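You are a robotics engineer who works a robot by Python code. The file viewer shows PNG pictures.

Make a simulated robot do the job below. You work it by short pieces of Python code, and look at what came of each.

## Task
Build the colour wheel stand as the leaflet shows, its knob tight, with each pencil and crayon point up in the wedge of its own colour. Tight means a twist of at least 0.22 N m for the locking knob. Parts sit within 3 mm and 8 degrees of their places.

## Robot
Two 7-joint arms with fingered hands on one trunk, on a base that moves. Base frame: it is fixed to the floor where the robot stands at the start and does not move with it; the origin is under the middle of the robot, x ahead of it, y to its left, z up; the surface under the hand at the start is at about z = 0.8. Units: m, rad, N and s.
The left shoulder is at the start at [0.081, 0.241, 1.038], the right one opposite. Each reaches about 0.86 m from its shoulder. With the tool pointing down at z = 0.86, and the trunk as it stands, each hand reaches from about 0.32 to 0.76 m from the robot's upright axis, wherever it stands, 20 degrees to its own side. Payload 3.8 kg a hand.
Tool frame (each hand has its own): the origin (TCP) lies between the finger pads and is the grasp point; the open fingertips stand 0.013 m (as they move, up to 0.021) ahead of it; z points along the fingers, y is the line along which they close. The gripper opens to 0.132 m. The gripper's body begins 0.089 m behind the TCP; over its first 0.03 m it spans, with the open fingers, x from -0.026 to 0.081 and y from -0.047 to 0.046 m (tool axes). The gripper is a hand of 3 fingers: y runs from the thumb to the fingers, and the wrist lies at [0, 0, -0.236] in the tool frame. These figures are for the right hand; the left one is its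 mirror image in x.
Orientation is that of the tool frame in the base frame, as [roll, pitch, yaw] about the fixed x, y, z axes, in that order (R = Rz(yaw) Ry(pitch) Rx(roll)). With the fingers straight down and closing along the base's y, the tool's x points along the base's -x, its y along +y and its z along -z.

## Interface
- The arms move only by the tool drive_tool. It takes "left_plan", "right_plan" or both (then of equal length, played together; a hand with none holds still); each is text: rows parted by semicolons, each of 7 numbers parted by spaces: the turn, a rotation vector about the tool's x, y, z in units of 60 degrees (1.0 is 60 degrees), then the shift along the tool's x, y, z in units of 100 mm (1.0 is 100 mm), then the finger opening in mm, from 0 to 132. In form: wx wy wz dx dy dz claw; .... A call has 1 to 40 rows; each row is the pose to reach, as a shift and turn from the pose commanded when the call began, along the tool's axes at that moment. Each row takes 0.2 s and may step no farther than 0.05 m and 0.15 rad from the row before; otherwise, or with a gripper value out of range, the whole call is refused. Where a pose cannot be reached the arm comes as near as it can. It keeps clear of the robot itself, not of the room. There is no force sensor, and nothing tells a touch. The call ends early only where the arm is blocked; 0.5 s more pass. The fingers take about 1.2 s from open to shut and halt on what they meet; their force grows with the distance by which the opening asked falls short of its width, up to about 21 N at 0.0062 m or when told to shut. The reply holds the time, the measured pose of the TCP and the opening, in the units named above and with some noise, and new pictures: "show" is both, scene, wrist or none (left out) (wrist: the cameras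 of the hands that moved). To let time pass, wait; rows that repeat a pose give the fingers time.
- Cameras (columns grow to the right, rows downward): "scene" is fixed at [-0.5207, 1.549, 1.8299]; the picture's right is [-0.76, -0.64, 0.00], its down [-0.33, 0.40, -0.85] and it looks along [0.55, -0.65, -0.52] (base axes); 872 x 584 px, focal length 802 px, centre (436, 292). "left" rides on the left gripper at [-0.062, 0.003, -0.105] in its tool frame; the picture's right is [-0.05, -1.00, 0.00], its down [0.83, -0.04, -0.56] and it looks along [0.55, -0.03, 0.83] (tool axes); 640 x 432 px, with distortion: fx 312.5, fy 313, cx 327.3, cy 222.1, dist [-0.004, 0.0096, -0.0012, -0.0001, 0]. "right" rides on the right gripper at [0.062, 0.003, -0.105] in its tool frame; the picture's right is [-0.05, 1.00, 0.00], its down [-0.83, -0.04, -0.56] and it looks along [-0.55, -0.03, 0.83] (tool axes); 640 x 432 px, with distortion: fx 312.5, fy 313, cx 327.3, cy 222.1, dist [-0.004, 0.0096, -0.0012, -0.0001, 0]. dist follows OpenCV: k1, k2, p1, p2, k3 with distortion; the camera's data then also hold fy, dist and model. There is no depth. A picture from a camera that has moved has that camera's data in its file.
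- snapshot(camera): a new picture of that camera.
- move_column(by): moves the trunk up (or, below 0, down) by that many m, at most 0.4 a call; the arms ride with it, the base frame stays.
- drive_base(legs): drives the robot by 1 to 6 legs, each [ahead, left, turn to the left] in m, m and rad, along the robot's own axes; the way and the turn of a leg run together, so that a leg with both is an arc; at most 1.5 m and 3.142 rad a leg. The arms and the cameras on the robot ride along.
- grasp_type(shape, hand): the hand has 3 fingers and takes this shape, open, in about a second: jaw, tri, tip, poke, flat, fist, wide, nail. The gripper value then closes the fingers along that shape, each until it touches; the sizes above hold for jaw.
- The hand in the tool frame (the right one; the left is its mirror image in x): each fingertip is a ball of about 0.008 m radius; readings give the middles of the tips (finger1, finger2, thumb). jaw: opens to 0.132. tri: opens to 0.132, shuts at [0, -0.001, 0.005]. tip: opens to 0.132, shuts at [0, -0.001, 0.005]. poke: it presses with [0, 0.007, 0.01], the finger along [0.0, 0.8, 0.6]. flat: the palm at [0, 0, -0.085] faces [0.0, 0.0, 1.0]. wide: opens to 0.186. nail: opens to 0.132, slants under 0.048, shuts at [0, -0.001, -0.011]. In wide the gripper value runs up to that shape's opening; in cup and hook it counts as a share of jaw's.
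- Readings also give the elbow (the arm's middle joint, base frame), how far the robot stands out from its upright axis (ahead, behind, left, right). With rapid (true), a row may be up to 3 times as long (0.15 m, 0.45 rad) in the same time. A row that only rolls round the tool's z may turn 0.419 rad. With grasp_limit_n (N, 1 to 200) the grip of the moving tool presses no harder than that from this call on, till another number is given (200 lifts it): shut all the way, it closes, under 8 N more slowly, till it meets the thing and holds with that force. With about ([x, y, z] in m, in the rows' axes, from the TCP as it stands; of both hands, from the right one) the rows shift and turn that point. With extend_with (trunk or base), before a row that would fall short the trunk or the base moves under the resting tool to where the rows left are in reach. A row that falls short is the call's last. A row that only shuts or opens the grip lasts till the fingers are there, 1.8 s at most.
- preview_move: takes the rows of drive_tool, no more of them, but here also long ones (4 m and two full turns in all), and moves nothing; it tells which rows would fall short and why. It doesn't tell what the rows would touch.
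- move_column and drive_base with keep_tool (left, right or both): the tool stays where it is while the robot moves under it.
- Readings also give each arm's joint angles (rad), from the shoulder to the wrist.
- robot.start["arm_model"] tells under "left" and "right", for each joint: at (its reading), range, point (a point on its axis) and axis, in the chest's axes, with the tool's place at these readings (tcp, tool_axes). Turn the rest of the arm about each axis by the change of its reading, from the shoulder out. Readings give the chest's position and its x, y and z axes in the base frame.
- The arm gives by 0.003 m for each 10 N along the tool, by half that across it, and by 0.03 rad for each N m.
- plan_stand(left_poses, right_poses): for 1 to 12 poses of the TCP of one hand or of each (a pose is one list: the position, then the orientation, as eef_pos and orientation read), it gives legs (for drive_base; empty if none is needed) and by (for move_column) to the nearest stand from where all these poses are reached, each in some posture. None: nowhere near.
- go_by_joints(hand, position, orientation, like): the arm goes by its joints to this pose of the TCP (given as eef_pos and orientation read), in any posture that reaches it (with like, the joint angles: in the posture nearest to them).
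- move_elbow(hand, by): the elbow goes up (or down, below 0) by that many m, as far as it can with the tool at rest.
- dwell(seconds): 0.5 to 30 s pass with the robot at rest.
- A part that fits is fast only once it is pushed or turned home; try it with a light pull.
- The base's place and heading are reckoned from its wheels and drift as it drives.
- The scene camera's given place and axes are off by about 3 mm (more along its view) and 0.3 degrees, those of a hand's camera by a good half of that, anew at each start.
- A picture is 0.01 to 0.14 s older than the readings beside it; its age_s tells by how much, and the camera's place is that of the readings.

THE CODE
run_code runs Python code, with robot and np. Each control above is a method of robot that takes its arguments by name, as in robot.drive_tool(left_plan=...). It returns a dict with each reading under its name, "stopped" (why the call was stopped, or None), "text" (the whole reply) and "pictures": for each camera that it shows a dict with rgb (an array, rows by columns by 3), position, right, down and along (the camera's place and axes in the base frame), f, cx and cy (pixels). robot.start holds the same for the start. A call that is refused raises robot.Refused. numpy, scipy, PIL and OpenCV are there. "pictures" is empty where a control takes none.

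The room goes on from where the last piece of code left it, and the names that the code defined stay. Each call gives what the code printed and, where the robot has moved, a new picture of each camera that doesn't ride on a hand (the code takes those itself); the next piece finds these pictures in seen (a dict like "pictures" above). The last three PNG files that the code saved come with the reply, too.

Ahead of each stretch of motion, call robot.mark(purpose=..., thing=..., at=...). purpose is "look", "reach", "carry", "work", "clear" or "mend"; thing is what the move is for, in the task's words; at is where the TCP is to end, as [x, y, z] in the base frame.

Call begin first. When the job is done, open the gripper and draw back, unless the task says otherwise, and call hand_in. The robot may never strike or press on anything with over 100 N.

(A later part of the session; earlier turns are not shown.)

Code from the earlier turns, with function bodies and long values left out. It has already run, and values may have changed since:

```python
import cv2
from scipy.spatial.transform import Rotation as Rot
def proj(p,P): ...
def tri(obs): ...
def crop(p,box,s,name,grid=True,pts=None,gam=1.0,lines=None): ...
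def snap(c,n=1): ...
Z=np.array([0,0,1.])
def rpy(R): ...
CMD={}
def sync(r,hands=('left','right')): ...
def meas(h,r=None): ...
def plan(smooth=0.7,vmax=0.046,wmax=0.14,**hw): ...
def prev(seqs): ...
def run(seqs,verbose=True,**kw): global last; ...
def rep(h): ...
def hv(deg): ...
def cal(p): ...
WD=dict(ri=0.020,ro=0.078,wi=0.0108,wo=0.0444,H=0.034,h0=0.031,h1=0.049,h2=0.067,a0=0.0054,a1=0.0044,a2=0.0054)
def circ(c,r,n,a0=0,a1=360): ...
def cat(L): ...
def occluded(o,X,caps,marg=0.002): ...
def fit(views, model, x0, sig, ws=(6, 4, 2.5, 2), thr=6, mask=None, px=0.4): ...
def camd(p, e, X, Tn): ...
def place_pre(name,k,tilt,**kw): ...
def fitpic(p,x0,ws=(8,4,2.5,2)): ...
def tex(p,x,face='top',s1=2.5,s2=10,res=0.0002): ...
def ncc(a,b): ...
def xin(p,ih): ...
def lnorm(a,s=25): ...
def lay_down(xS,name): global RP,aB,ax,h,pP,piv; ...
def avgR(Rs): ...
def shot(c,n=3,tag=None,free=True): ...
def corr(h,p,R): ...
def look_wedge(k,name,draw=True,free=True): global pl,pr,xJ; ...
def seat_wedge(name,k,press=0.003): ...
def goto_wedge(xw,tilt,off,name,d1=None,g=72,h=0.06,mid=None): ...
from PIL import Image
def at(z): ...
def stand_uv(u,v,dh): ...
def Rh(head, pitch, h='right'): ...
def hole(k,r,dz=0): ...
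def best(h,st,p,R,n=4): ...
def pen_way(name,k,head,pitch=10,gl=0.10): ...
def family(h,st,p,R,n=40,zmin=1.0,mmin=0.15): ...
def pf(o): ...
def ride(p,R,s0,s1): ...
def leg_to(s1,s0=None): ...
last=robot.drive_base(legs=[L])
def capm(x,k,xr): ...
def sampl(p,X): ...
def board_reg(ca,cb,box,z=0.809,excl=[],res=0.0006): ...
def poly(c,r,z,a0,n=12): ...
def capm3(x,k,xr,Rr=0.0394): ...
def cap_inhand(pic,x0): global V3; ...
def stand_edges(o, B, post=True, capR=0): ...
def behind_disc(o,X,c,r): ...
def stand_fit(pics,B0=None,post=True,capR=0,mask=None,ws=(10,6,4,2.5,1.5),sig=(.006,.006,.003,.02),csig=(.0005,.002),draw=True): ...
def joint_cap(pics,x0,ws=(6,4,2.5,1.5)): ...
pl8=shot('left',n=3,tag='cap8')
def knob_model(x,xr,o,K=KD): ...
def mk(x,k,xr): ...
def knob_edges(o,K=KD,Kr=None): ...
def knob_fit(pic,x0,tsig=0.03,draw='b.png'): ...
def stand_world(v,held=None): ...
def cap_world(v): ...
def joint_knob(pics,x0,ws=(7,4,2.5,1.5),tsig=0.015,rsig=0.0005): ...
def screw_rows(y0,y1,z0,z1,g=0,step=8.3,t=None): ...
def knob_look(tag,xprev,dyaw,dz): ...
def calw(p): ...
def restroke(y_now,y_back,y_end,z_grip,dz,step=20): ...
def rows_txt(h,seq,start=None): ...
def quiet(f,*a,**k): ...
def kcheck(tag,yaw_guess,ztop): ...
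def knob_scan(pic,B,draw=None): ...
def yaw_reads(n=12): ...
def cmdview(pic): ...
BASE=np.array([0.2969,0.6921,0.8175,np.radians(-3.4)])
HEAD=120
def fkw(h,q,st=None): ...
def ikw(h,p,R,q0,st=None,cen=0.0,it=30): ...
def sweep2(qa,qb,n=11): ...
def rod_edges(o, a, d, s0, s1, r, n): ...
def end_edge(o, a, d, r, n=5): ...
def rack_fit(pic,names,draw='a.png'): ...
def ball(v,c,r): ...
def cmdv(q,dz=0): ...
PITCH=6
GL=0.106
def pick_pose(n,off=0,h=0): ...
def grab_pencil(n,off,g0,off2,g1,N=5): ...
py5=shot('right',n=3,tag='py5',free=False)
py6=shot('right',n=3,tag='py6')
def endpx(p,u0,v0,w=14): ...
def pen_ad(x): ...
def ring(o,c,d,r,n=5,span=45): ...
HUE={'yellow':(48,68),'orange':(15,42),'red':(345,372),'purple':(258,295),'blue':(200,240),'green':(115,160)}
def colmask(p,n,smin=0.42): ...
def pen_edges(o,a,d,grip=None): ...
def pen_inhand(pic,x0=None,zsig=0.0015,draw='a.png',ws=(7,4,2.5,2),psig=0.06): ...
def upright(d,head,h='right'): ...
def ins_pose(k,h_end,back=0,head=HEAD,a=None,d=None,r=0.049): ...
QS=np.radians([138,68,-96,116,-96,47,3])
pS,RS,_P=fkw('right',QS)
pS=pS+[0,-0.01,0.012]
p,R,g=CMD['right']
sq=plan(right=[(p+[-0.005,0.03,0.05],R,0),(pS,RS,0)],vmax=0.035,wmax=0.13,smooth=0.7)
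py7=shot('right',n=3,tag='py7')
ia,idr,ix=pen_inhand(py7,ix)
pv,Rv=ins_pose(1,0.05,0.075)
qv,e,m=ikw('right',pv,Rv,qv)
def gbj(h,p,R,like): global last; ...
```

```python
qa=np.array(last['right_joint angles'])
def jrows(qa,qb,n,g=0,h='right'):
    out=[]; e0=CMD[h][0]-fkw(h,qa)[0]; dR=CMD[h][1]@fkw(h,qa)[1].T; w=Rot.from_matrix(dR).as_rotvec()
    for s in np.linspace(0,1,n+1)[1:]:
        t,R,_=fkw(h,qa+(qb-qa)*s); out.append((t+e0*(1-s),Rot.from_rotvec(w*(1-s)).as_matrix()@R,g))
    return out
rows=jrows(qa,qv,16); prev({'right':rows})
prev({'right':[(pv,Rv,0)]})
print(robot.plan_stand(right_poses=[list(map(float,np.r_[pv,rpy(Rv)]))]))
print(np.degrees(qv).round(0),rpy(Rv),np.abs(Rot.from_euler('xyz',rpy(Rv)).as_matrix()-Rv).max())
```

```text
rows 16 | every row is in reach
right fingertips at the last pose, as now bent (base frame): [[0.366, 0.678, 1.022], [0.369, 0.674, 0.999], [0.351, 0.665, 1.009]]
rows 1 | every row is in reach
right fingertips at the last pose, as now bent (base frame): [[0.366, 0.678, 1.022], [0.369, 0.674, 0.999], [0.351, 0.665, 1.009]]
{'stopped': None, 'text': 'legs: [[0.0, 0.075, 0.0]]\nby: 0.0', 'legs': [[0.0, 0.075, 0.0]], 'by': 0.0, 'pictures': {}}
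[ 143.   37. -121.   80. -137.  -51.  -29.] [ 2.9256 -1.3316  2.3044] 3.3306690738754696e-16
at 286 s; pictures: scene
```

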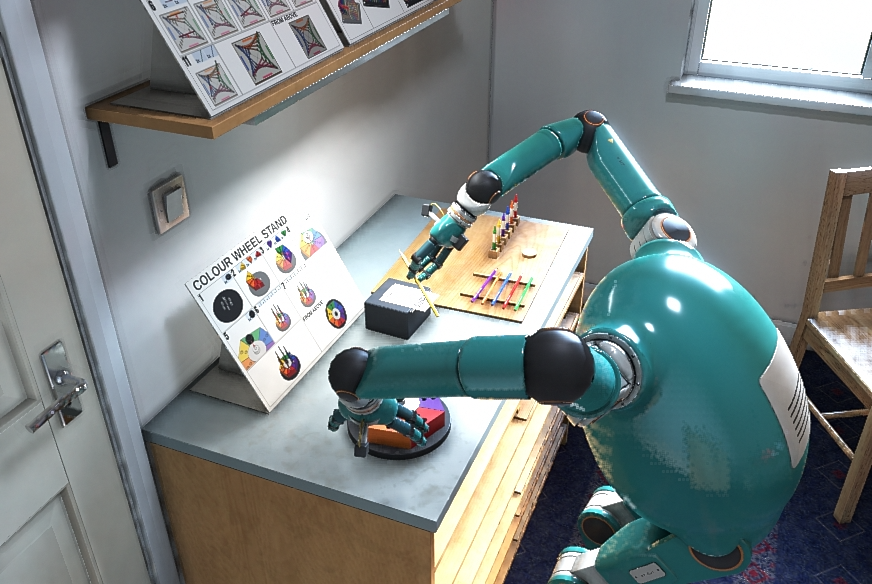

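```python
rows=jrows(qa,qv,18)
print(max(np.linalg.norm(a[0]-b[0]) for a,b in zip(rows[1:],rows)),max(Rot.from_matrix(a[1]@b[1].T).magnitude() for a,b in zip(rows[1:],rows)))
run({'right':rows[:12]}); print(np.degrees(qa+(qv-qa)*12/18).round(0),last['right_elbow'])
q_=np.degrees(last['right_joint angles'])
if q_[5]<-8 and last['right_elbow'][2]>1.05:
    run({'right':rows[12:]}); print(last['right_elbow'])
py8=shot('right',n=3,tag='py8'); ia,idr,ix=pen_inhand(py8,ix); pl8=shot('left',n=3,tag='py8'); crop(py8,(0,0,640,432),1.5,'b.png'); crop(pl8,(200,90,460,432),2.8,'c.png')
```

```text
0.023795182819086453 0.1121382735353152
right t=288.5 pos [0.4526 0.6513 1.0342] err mm [-0.1 -1.1  0.9] rot deg [ 0.12  0.13 -0.27] grip 0.005 q [111.  48. -66.  92. -66.  23. -99.]
[ 143.   48. -114.   92. -122.  -19.  -19.] [0.3779, 0.1357, 1.0566]
pencil in hand: y 1.00 z 0.80 yaw 2.91 pitch 13.91 len 106.7 end [-103.4   -4.4   26.4] 78 0.19
at 289 s; pictures: scene, a.png, b.png, c.png
```

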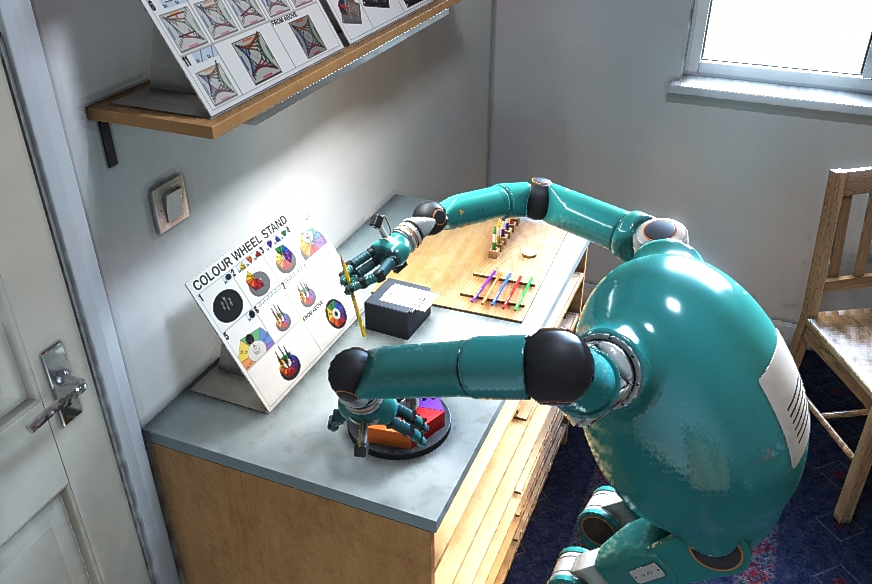

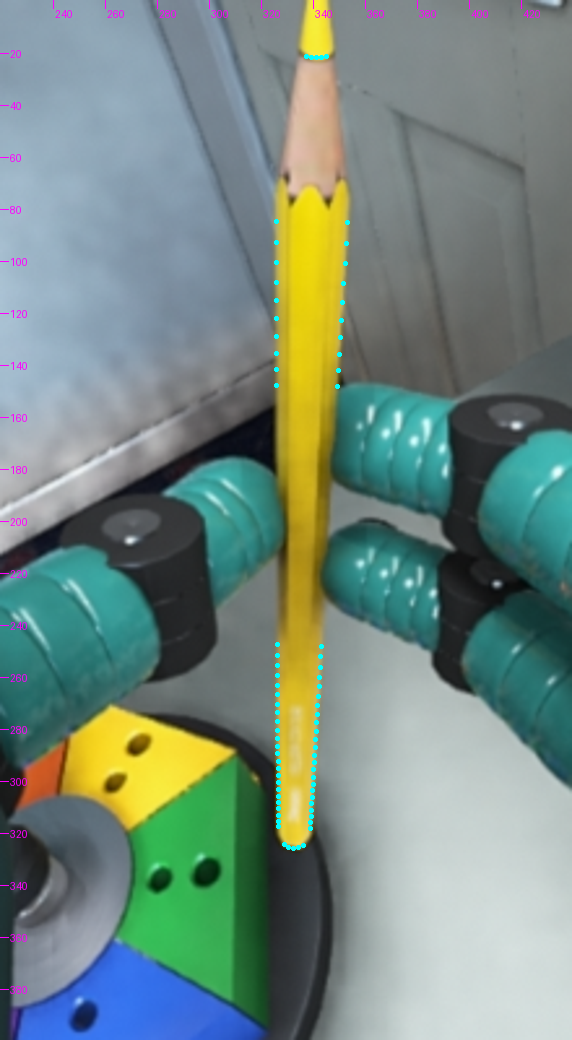

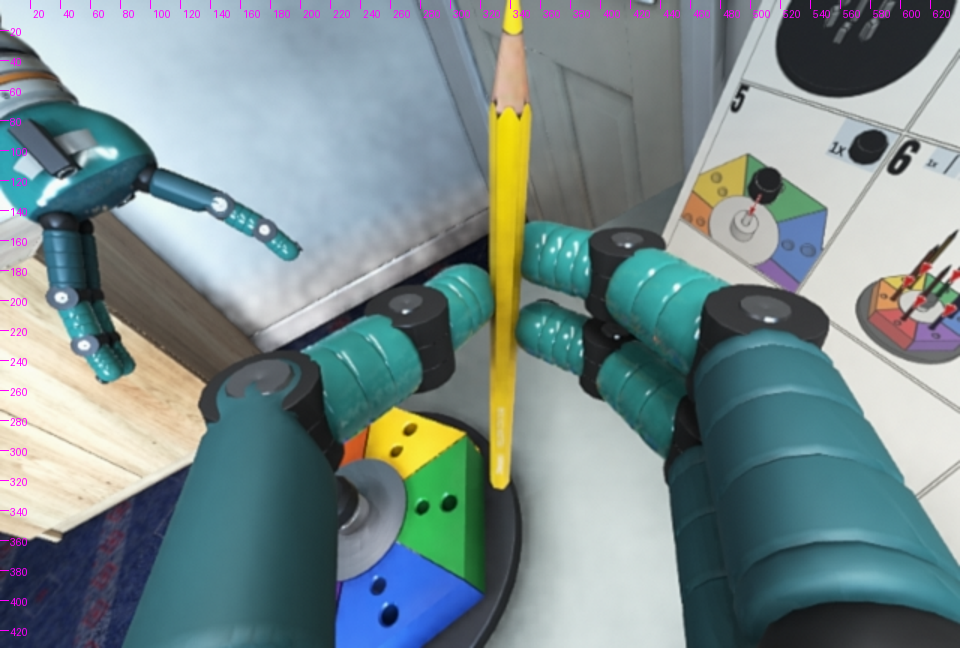

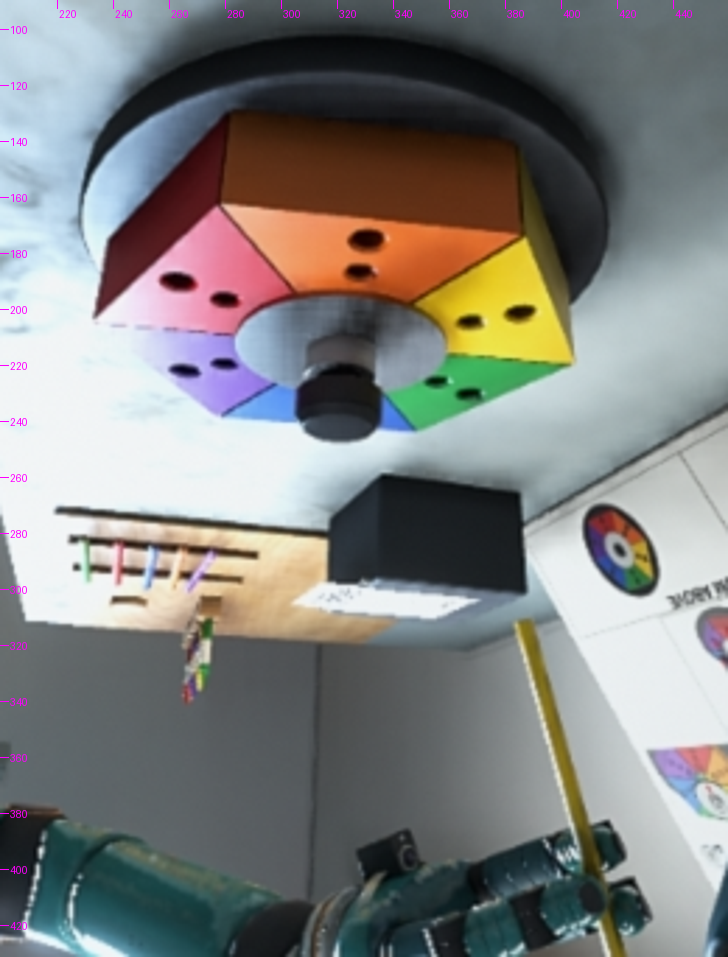

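```python
qa=np.array(last['right_joint angles'])
for head in (95,105,112,120):
    print(head)
    for k in (1,4):
        o=[x for x in family('right',last['robot x, y, heading'],*ins_pose(k,-0.025,0,head),n=24,zmin=0.88,mmin=0.05) if x[1][5]>0 and x[1][4]<30 and x[1][2]<0 and x[1][6]<0]; print('  slot',k); pf(o)
for head in (100,108,115):
    r=prev({'right':[ins_pose(1,0.05,0.05,head)+(0,),ins_pose(1,0.02,0,head)+(0,),ins_pose(1,-0.028,0,head)+(0,)]})
```

```text
95
  slot 1
     [ 100.   31.  -66.  100. -120.   21.  -77.] m 0.76 [0.36 0.21 0.97]
     [ 110.   34.  -79.  100. -137.   12.  -51.] m 0.47 [0.37 0.21 1.02]
  slot 4
     [  83.   35.  -52.  122. -130.   37.  -75.] m 0.38 [0.34 0.14 0.89]
     [  93.   42.  -64.  123. -139.   28.  -58.] m 0.37 [0.36 0.13 0.95]
105
  slot 1
     [  88.   21.  -46.   91.  -92.   40. -121.] m 0.77 [0.33 0.23 0.9 ]
     [ 111.   33.  -79.   92.  -45.   12. -144.] m 0.48 [0.37 0.21 1.03]
  slot 4
     [ 111.   47.  -84.  116. -113.    4.  -75.] m 0.49 [0.38 0.14 1.05]
     [ 113.   47.  -86.  116. -135.    2.  -52.] m 0.49 [0.38 0.14 1.06]
     [ 114.   47.  -87.  116. -151.    2.  -36.] m 0.23 [0.38 0.14 1.06]
112
  slot 1
     [  89.   18.  -42.   84.  -82.   48. -135.] m 0.65 [0.33 0.25 0.9 ]
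     [ 102.   29.  -65.   84.  -52.   30. -147.] m 0.43 [0.36 0.22 0.98]
  slot 4
     [ 106.   45.  -77.  110.  -48.   15. -144.] m 0.49 [0.37 0.14 1.02]
120
  slot 1
     [  94.   18.  -46.   74.  -65.   53. -150.] m 0.39 [0.34 0.26 0.92]
  slot 4
     [  94.   38.  -59.  102.  -57.   36. -144.] m 0.49 [0.36 0.15 0.95]
     [ 108.   44.  -78.  102.  -25.   25. -168.] m 0.08 [0.38 0.15 1.03]
rows 3 | every row is in reach
right fingertips at the last pose, as now bent (base frame): [[0.331, 0.741, 0.944], [0.333, 0.736, 0.921], [0.313, 0.735, 0.931]]
rows 3 | every row is in reach
right fingertips at the last pose, as now bent (base frame): [[0.33, 0.742, 0.944], [0.333, 0.738, 0.921], [0.313, 0.733, 0.931]]
rows 3 | every row is in reach
right fingertips at the last pose, as now bent (base frame): [[0.329, 0.742, 0.944], [0.332, 0.739, 0.921], [0.313, 0.732, 0.931]]
at 289 s; pictures: scene
```

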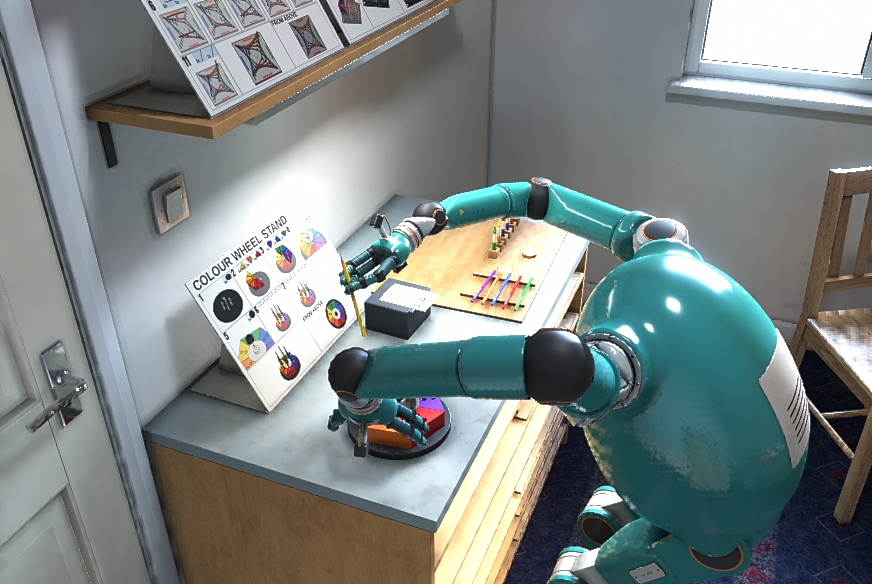

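```python
HEAD=107
sq=plan(right=[(*ins_pose(1,0.045,0.02,HEAD),0),(*ins_pose(1,0.012,0,HEAD),0,0.02)],vmax=0.03,wmax=0.09,smooth=0.6); prev(sq)
run(sq); print(last['right_elbow'])
py9=shot('right',n=4,tag='py9'); ia,idr,ix=pen_inhand(py9,ix); pl9=shot('left',n=4,tag='py9'); crop(py9,(0,0,640,432),1.5,'b.png'); crop(pl9,(280,150,460,432),3.4,'c.png')
```

```text
rows 10 | every row is in reach
right fingertips at the last pose, as now bent (base frame): [[0.331, 0.742, 0.984], [0.333, 0.737, 0.961], [0.313, 0.733, 0.971]]
right t=290.9 pos [0.3232 0.7339 0.9721] err mm [ 0.1  1.9 -0.7] rot deg [ 0.01  0.13 -0.29] grip 0.0046 q [ 104.   31.  -63.   90.  -69.   26. -126.]
[0.3662, 0.214, 0.99]
pencil in hand: y 0.56 z 4.84 yaw 2.66 pitch 11.62 len 107.1 end [-104.8   -4.4   26.4] 78 0.81
at 291 s; pictures: scene, a.png, b.png, c.png
```

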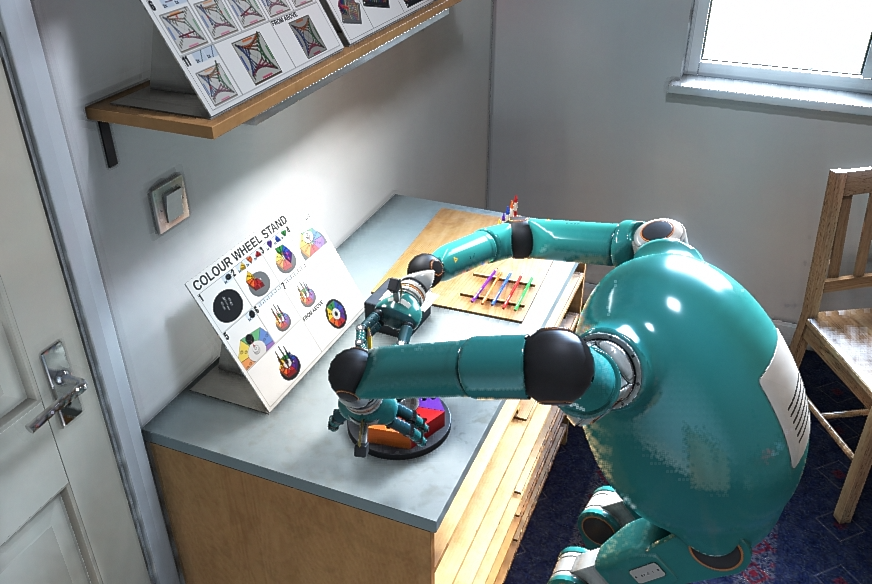

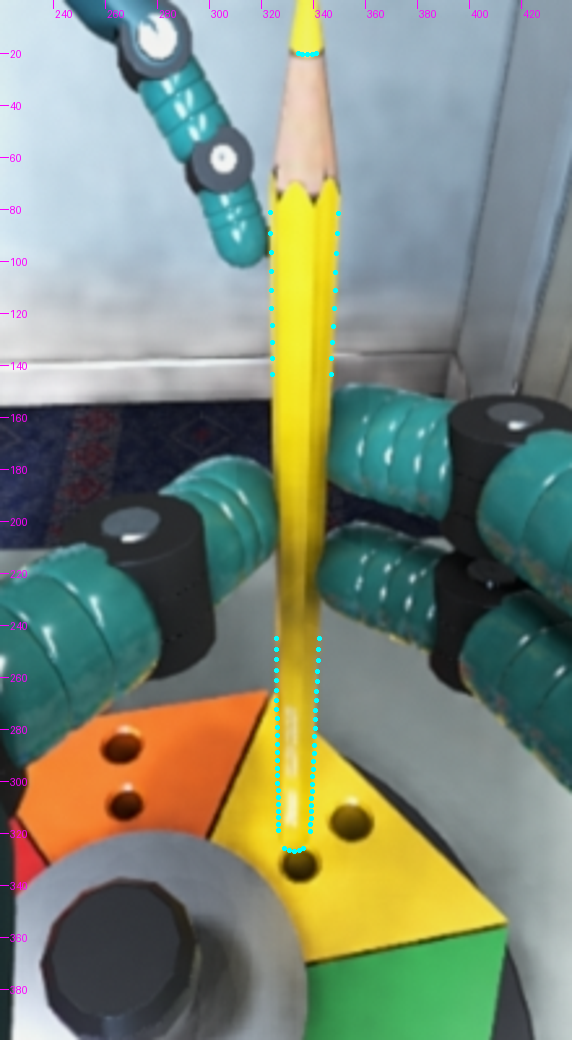

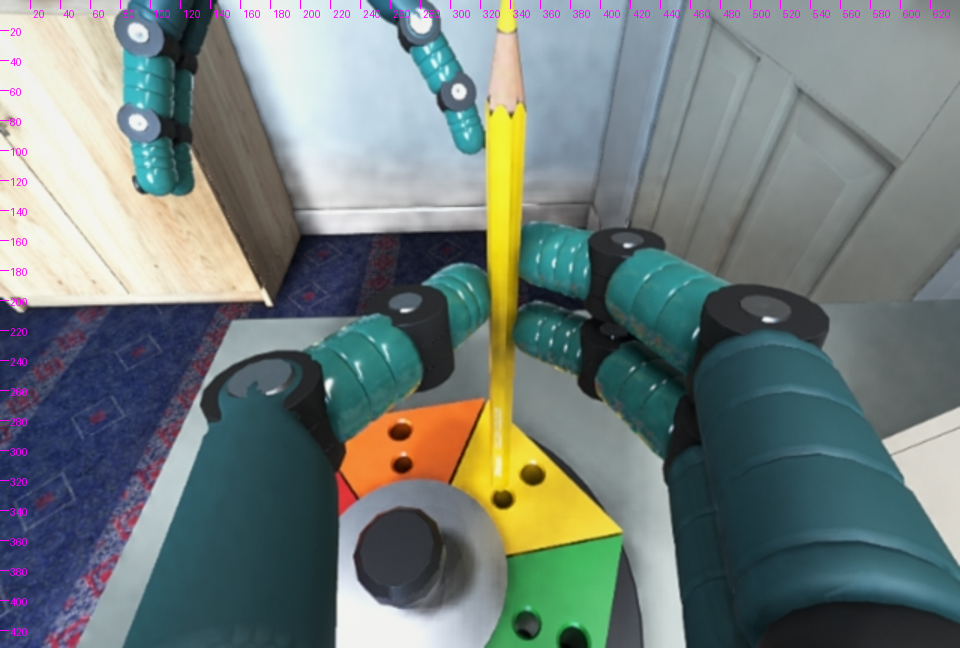

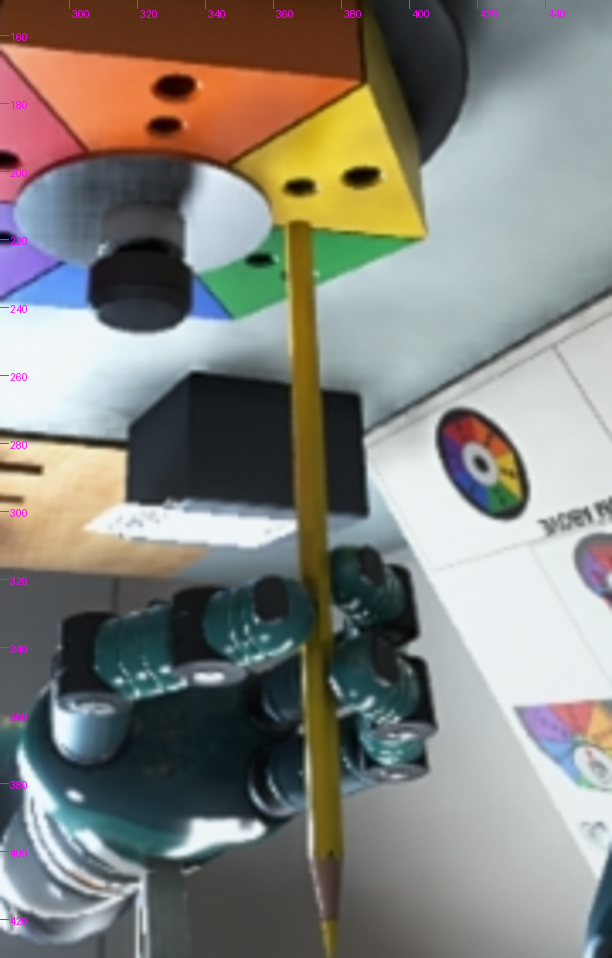

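```python
def hole_view(pic,k,which=(0.049,0.067),extra=None,ws=(7,4,2.5,1.5),hide=None):
    # shift the camera so that this wedge's holes fall on the model
    v=calw(pic); o=v['position']; L=[circ(hole(k,r,-0.0008),WD['a1'] if r<0.06 else WD['a2'],16) for r in which]
    if extra: L+=extra
    X,Tn=cat(L); keep=~behind_disc(o,X,BASE[:3]+[0,0,0.066],0.0175)&~behind_disc(o,X,BASE[:3]+[0,0,0.057],0.0175)&~behind_disc(o,X,BASE[:3]+[0,0,0.049],0.014)
    if hide: keep&=~occluded(o,X,hide,0.001)
    X,Tn=X[keep],Tn[keep]
    x,inf=fit([v],lambda x,k_,xr: camd(v,np.r_[x,0,0,0],X,Tn),np.zeros(3),[.003,.003,.0003],ws=ws,thr=4)
    M=np.stack([v['right'],v['down'],v['along']],1); v['position']=o-M@x; v['holepts']=proj(v,X)[inf['M'][0][2]]; v['shift']=M@x; v['hfit']=(inf['n'],inf['rms']); return v
def joint_rod(views,e0,d0,edges,ws=(5,3,2,1.5),esig=0.003,tsig=0.03,draw=True,tgt=None,thr=3):
    def ad(x): return x[:3],Rot.from_rotvec([x[3],x[4],0]).as_matrix()@d0
    vv=[{k:val for k,val in v.items() if k!='st'} for v in views]
    def m(x,k,xr): return edges(vv[k],*ad(x))
    x,inf=fit(vv,m,np.r_[e0,0,0],[esig]*3+[tsig]*2,ws=ws,thr=thr,px=0.5)
    e,d=ad(x)
    if draw:
        ims=[]
        for k,v in enumerate(vv):
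            c=proj(v,e)[0].round().astype(int); uv=proj(v,m(x,k,x)[0])[inf['M'][k][2]]
            crop(v,(c[0]-30,c[1]-40,c[0]+30,c[1]+40),8,'t.png',pts=np.vstack([uv,v['holepts']])); ims.append(np.array(Image.open('t.png')))
        Image.fromarray(np.hstack(ims)).save('a.png')
    print('end-hole mm',((e-tgt)*1e3).round(2),'lean deg',np.degrees(d[:2]).round(2),inf['n'],inf['rms'],'| shifts',[(v['shift']*1e3).round(1) for v in views],[v['hfit'] for v in views])
    return e,d
def pen_edges2(v,a,d):
    o=v['position']; L=rod_edges(o,a,d,0.003,GL-0.03,0.0039,24)+rod_edges(o,a,d,GL+0.026,0.151,0.0039,8)+[end_edge(o,a,d,0.0036,7),ring(o,a+d*0.1669,d,0.0016,3,30)]
    return cat(L)
ia,idr,ix=quiet(pen_inhand,py8,ix,draw=None); print(ia,idr)
def pen_look(k,pics,draw=True):
    P,R=meas('right',pics[0]['st']); e0,d0=P+R@ia,R@idr
    views=[hole_view(p,k,hide=[(e0,e0+d0*0.17,0.004)]) for p in pics]; e0=e0-views[0]['shift']
    print('predicted',((e0-hole(k,0.049))*1e3).round(2),np.degrees(d0[:2]).round(2))
    return joint_rod(views,e0,d0,pen_edges2,tgt=hole(k,0.049),draw=draw)
e9,d9=pen_look(1,[py9,pl9])
```

```text
[-0.1034 -0.0044  0.0264] [ 0.9696  0.0509 -0.2394]
predicted [-2.18  1.67 12.89] [0.1 0. ]
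end-hole mm [-1.98  0.98 12.2 ] lean deg [-0.6   1.44] 146 0.54 | shifts [array([ 1.8, -0.9, -1.1]), array([ 0.3,  0.4, -0.3])] [(27, 0.48), (32, 0.33)]
at 291 s; pictures: t.png, a.png
```

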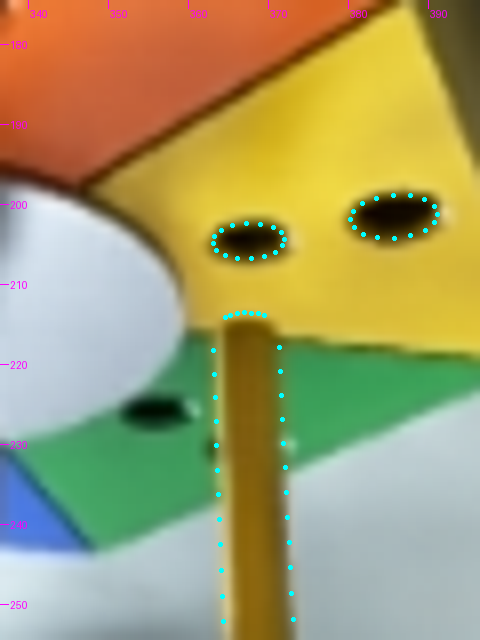

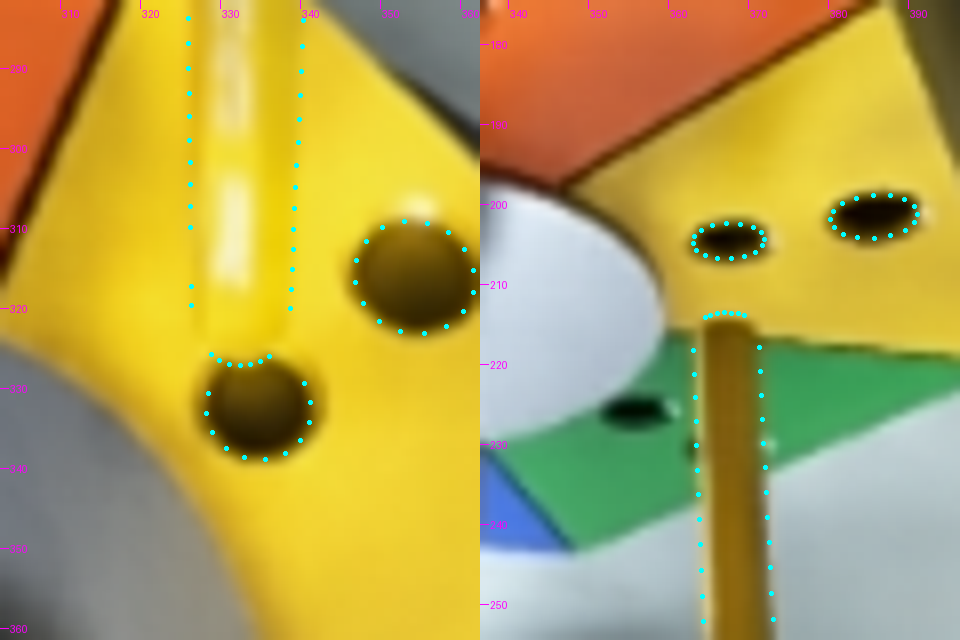

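```python
def move_end(h,e,d,tgt,frac=0.5):
    # new command that puts the rod's end at tgt and takes out part of its lean
    p0,R0_,_=CMD[h]; ax_=np.cross(d,Z); D=Rot.from_rotvec(ax_*frac).as_matrix(); return tgt+D@(p0-e),D@R0_
p1,R1_=move_end('right',e9,d9,hole(1,0.049,0.0035)); p0=CMD['right'][0]
robot.mark(purpose='carry',thing='yellow pencil',at=list(p1-[0,0,0.03]))
run({'right':[(p1+[0,0,0.004],R1_,0),(p1,R1_,0)]})
py10=shot('right',n=4,tag='py10'); pl10=shot('left',n=4,tag='py10'); e10,d10=pen_look(1,[py10,pl10])
```

```text
right t=291.8 pos [0.326  0.7302 0.9643] err mm [0.3 0.5 0.2] rot deg [ 0.12  0.1  -0.1 ] grip 0.0046 q [ 102.   30.  -62.   90.  -68.   27. -129.]
predicted [-0.63  0.94  5.29] [ 0.36 -0.78]
end-hole mm [-0.51  0.25  4.57] lean deg [-0.29  0.6 ] 148 0.5 | shifts [array([ 2.6, -1.3, -1.7]), array([ 0.2,  0.4, -0.4])] [(23, 0.6), (27, 0.26)]
at 292 s; pictures: scene, t.png, a.png
```

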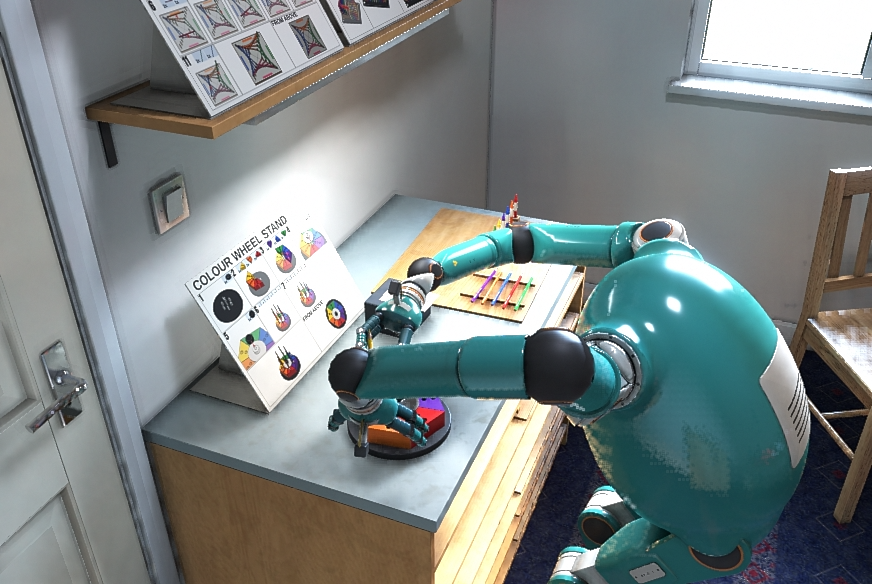

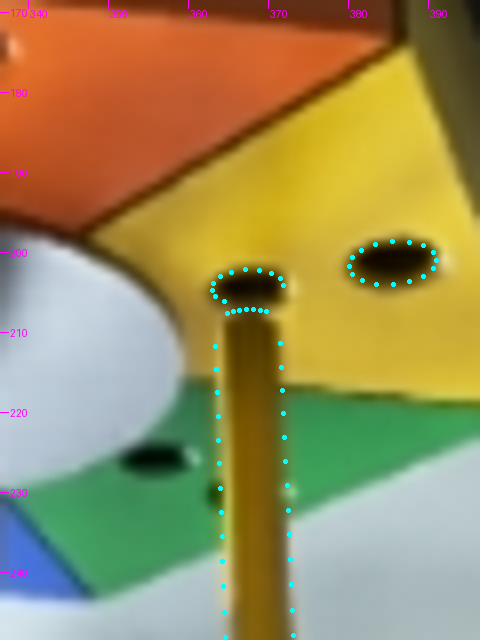

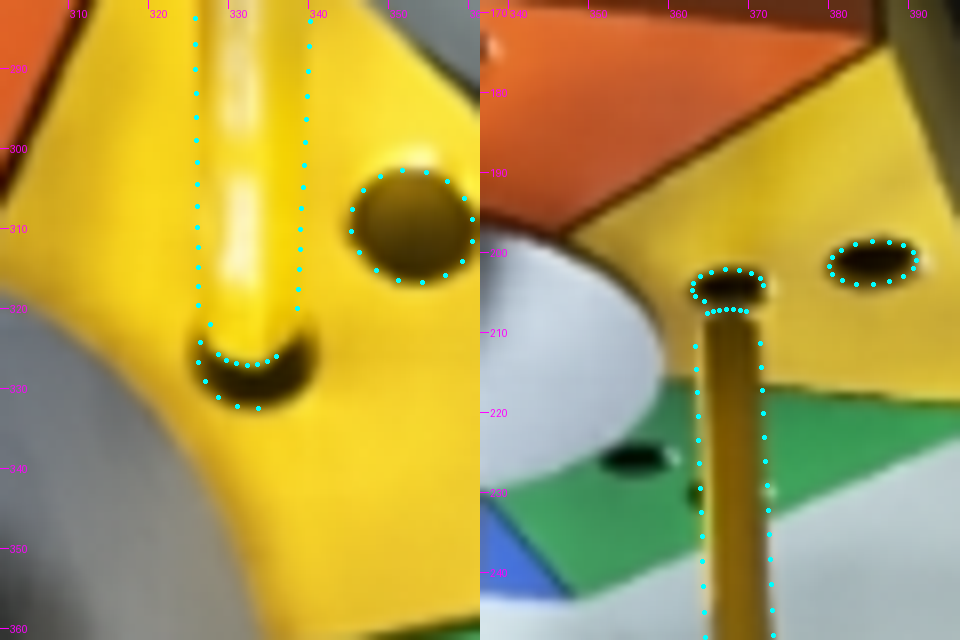

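```python
def insert_rod(h,e,d,tgt,depth=0.033,frac=0.5):
    p1,R1_=move_end(h,e,d,tgt,frac); h0=e[2]-tgt[2]
    zs=[z for z in (0.006,0.002) if z<h0-0.0015]+[-0.002,-0.007,-0.015,-0.024,-depth+0.002,-depth]
    run({h:[(p1+[0,0,z],R1_,0) for z in zs]})
insert_rod('right',e10,d10,hole(1,0.049))
py11=shot('right',n=3,tag='py11',free=False); pl11=shot('left',n=3,tag='py11'); crop(py11,(220,0,440,400),2.4,'b.png'); crop(pl11,(280,150,460,432),3.4,'c.png')
```

```text
right t=293.7 pos [0.328  0.7288 0.927 ] err mm [ 1.5 -0.1  0.5] rot deg [-0.18 -0.05 -0.1 ] grip 0.0001 q [  97.   29.  -61.   89.  -68.   27. -134.]
at 297 s; pictures: scene, b.png, c.png
```

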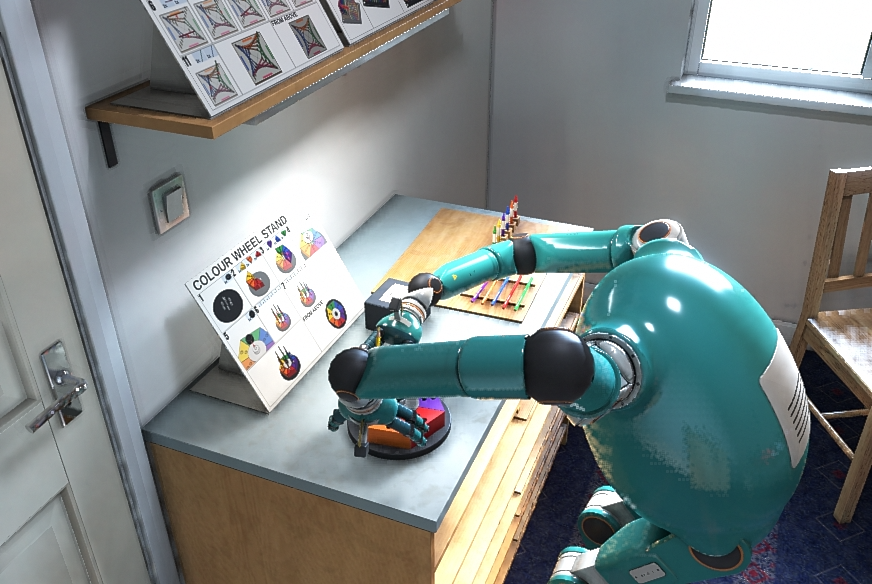

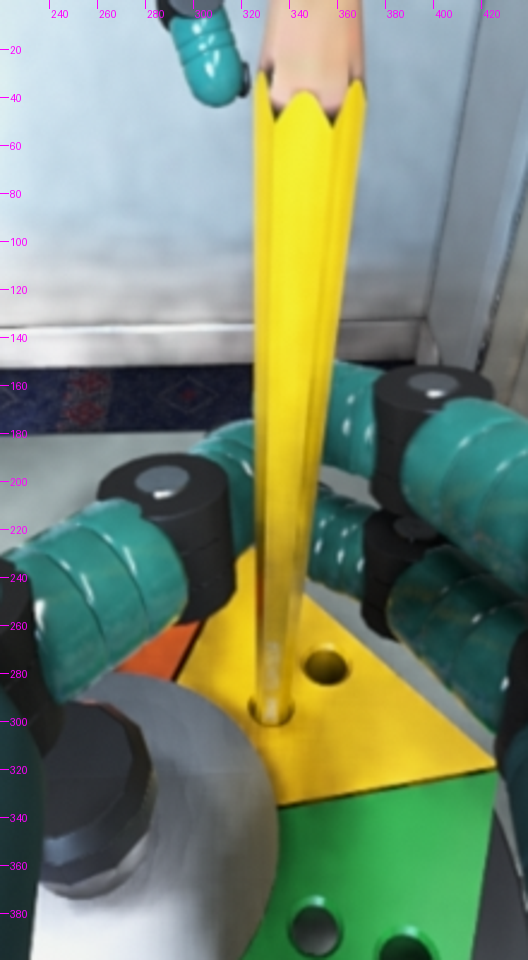

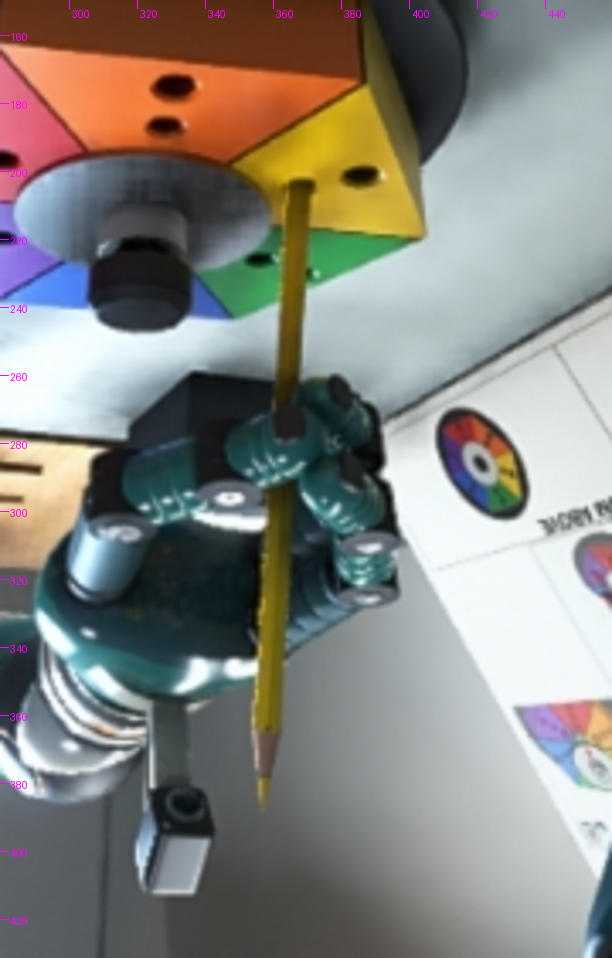

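```python
py11=shot('right',n=3,tag='py11',free=False); pl11=shot('left',n=3,tag='py11')
va,vb=hole_view(py11,1,which=(0.067,)),hole_view(pl11,1,which=(0.067,))
crop(pl11,(340,340,375,395),14,'a.png'); crop(py11,(305,235,375,315),10,'b.png'); crop(py11,(310,0,390,70),10,'c.png')
Xc,e_=tri([(va,348,42),(vb,357.7,364.5)]); H_=hole(1,0.049); d_=(Xc-H_)/np.linalg.norm(Xc-H_)
print(Xc,e_,'lean',np.degrees(d_[:2]),'cone start to hole %.4f'%np.linalg.norm(Xc-H_),'depth %.4f'%(0.155-np.linalg.norm(Xc-H_)))
sc=snap('scene',6); print(last['right_fingertips'])
```

```text
[0.3349 0.7002 0.995 ] [array([ 4.1392, -6.8889]), array([-0.8055, -1.1937])] lean [  4.3682 -12.9465] cone start to hole 0.1451 depth 0.0099
[[0.0121, 0.0044, 0.0058], [-0.0112, 0.0034, 0.0052], [0.0006, -0.0039, 0.0038]]
at 305 s; pictures: a.png, b.png, c.png
```

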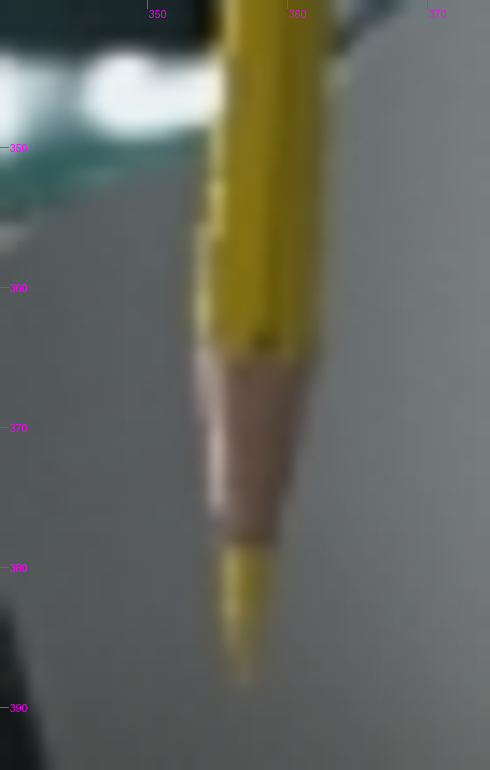

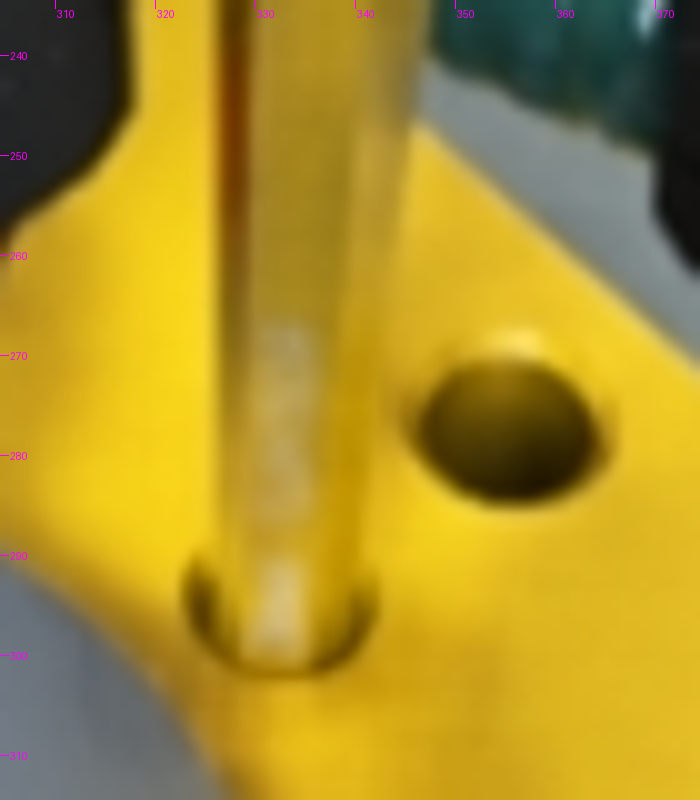

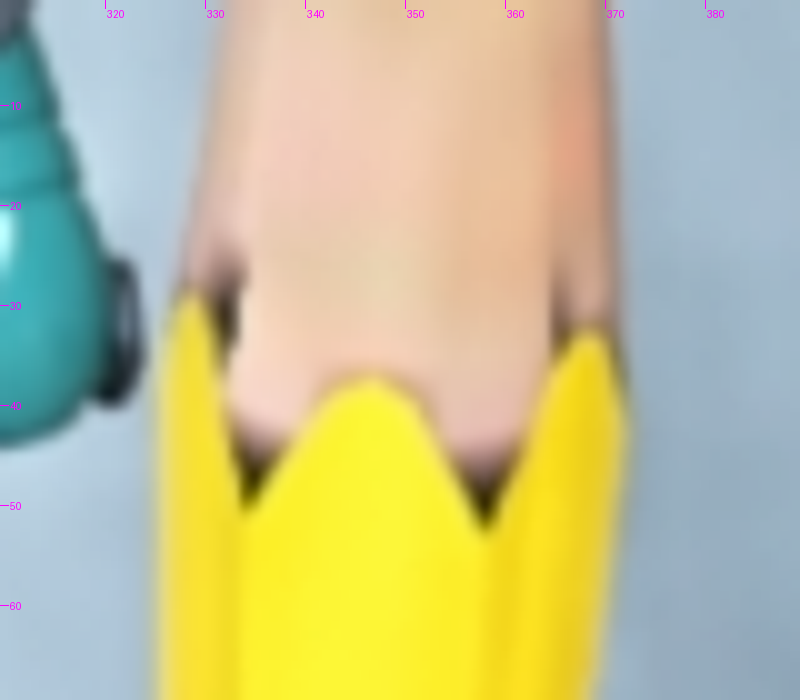

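```python
def stand_edges_pen(v,a,d):
    o=v['position']; L=rod_edges(o,a,d,0.02,0.06,0.0039,10)+rod_edges(o,a,d,0.11,0.151,0.0039,14)+[ring(o,a+d*0.1669,d,0.0016,3,30)]
    if v['cam']=='right': L+=[ring(o,a+d*0.156,d,0.0035,2,4)]
    return cat(L)
e0=H_-d_*0.010
e11,d11=joint_rod([va,vb],e0,d_,stand_edges_pen,ws=(12,8,5,3,2),tgt=H_,esig=0.004,tsig=0.05,draw=False)
print('axis at wedge top',((e11+d11*(H_[2]-e11[2])/d11[2]-H_)*1e3).round(2))
for v,nm,box in ((va,'a.png',(260,0,420,330)),(vb,'b.png',(320,190,400,400))): crop(v,box,900/(box[3]-box[1]),nm,pts=proj(v,stand_edges_pen(v,e11,d11)[0]))
P,R=meas('right',py11['st']); print('in hand',R.T@(e11+d11*(P[2]-e11[2])/d11[2]-P),R.T@d11)
```

```text
end-hole mm [-0.63  2.69 -9.89] lean deg [  4.04 -12.51] 101 0.54 | shifts [array([ 3.2, -0.8, -1.5]), array([ 0. ,  0.3, -0.4])] [(16, 0.41), (16, 0.35)]
axis at wedge top [0.08 0.47 0.  ]
in hand [-0.0027 -0.0019 -0.0121] [ 0.8959  0.0513 -0.4413]
at 305 s; pictures: a.png, b.png
```

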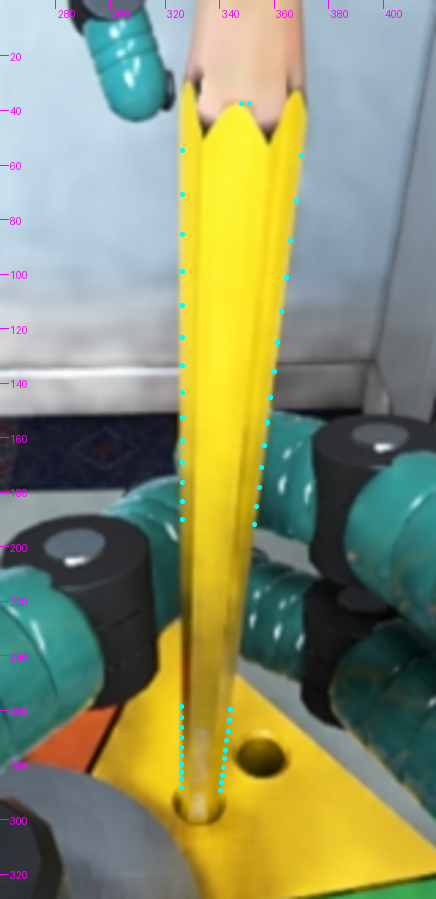

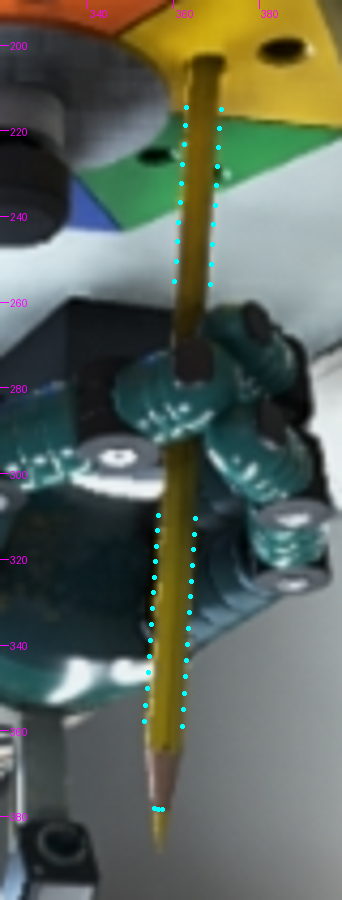

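```python
p,R,g=CMD['right']
robot.mark(purpose='mend',thing='yellow pencil',at=list(p))
run({'right':[(p,R,22),(p,R,22)]})
py12=shot('right',n=3,tag='py12'); pl12=shot('left',n=3,tag='py12'); crop(py12,(220,0,440,400),2.4,'b.png'); crop(pl12,(280,150,460,432),3.4,'c.png')
```

```text
right t=306.5 pos [0.3279 0.7288 0.9271] err mm [ 1.4 -0.1  0.6] rot deg [-0.18 -0.05 -0.1 ] grip 0.0227 q [  97.   29.  -61.   89.  -68.   27. -134.]
at 307 s; pictures: scene, b.png, c.png
```

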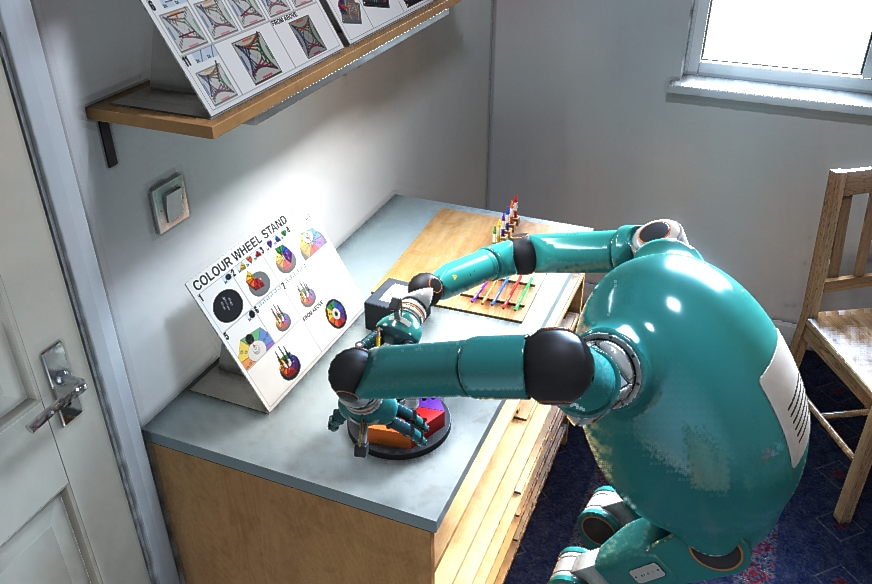

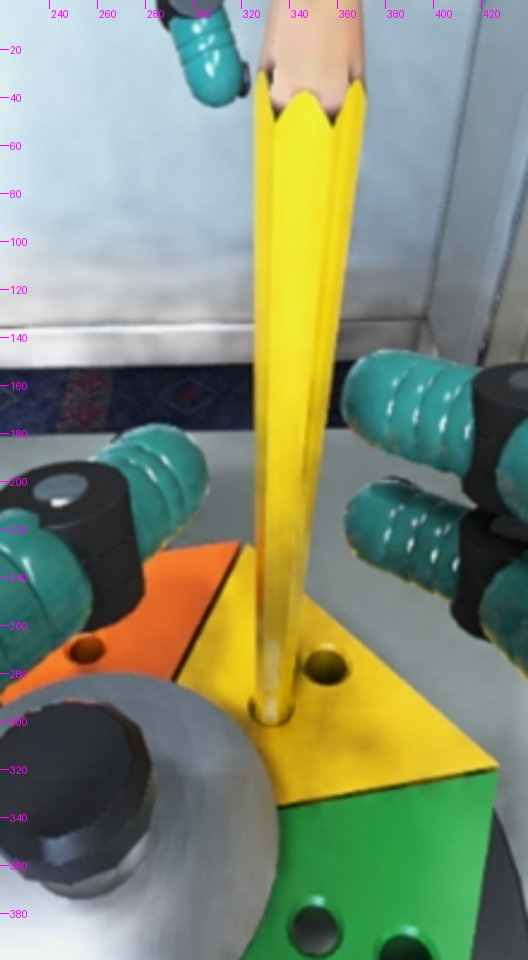

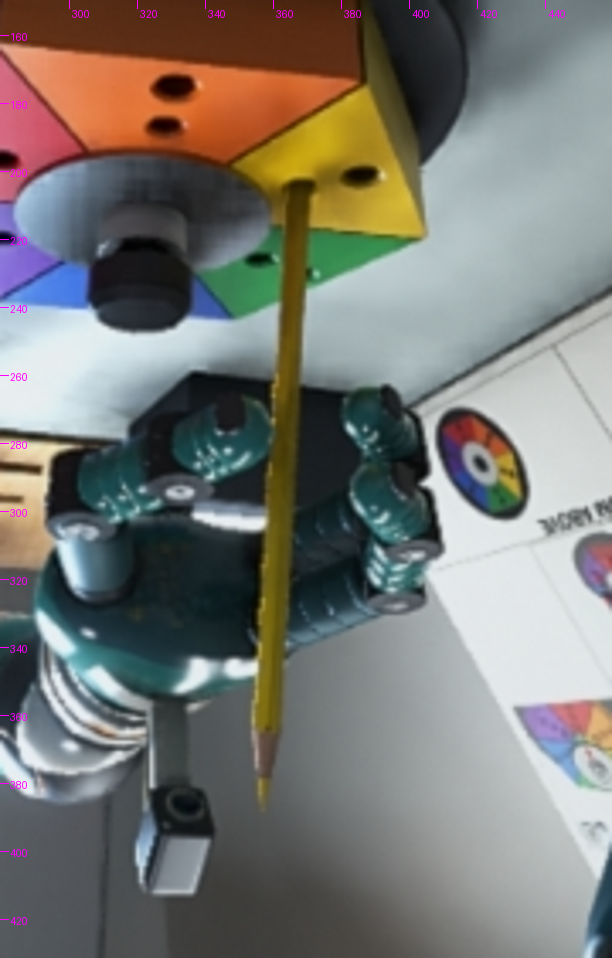

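```python
p,R,g=CMD['right']; f=np.r_[hv(HEAD)[:2],0]
Hr=hole(1,0.049)+np.r_[va['shift'][:2],0]-np.r_[(meas('right',py11['st'])[0]-p)[:2],0]   # hole axis in command terms
c_t=np.r_[Hr[:2],0]; pf_=p.copy(); w=R@np.array([0,-0.001,0.0123]); pf_[:2]=Hr[:2]-w[:2]
print('final',pf_-p,'pencil now',(e11+d11*(p[2]-e11[2])/d11[2]+va['shift']-p)@f)
pb_=pf_-f*0.024
rows=[(p+(pb_-p)*0.5,R,22),(pb_,R,22),(pb_,R,2)]+[(pb_+(pf_-pb_)*s,R,2) for s in (0.2,0.4,0.6,0.75,0.9,1.0)]
robot.mark(purpose='mend',thing='yellow pencil',at=list(pf_))
run({'right':rows}); print(last['right_fingertips'])
py13=shot('right',n=3,tag='py13'); pl13=shot('left',n=3,tag='py13'); crop(py13,(220,0,440,400),2.4,'b.png'); crop(pl13,(280,150,460,432),3.4,'c.png')
```

```text
final [ 0.0038 -0.0083  0.    ] pencil now -0.013573907354729737
right t=309.8 pos [0.3305 0.7195 0.9258] err mm [ 0.2 -1.1 -0.7] rot deg [-0.2  -0.03  0.01] grip 0.0001 q [  96.   30.  -60.   90.  -68.   28. -135.]
[[0.0124, 0.0049, 0.0054], [-0.012, 0.0063, 0.004], [-0.0002, -0.0035, 0.0032]]
at 310 s; pictures: scene, b.png, c.png
```

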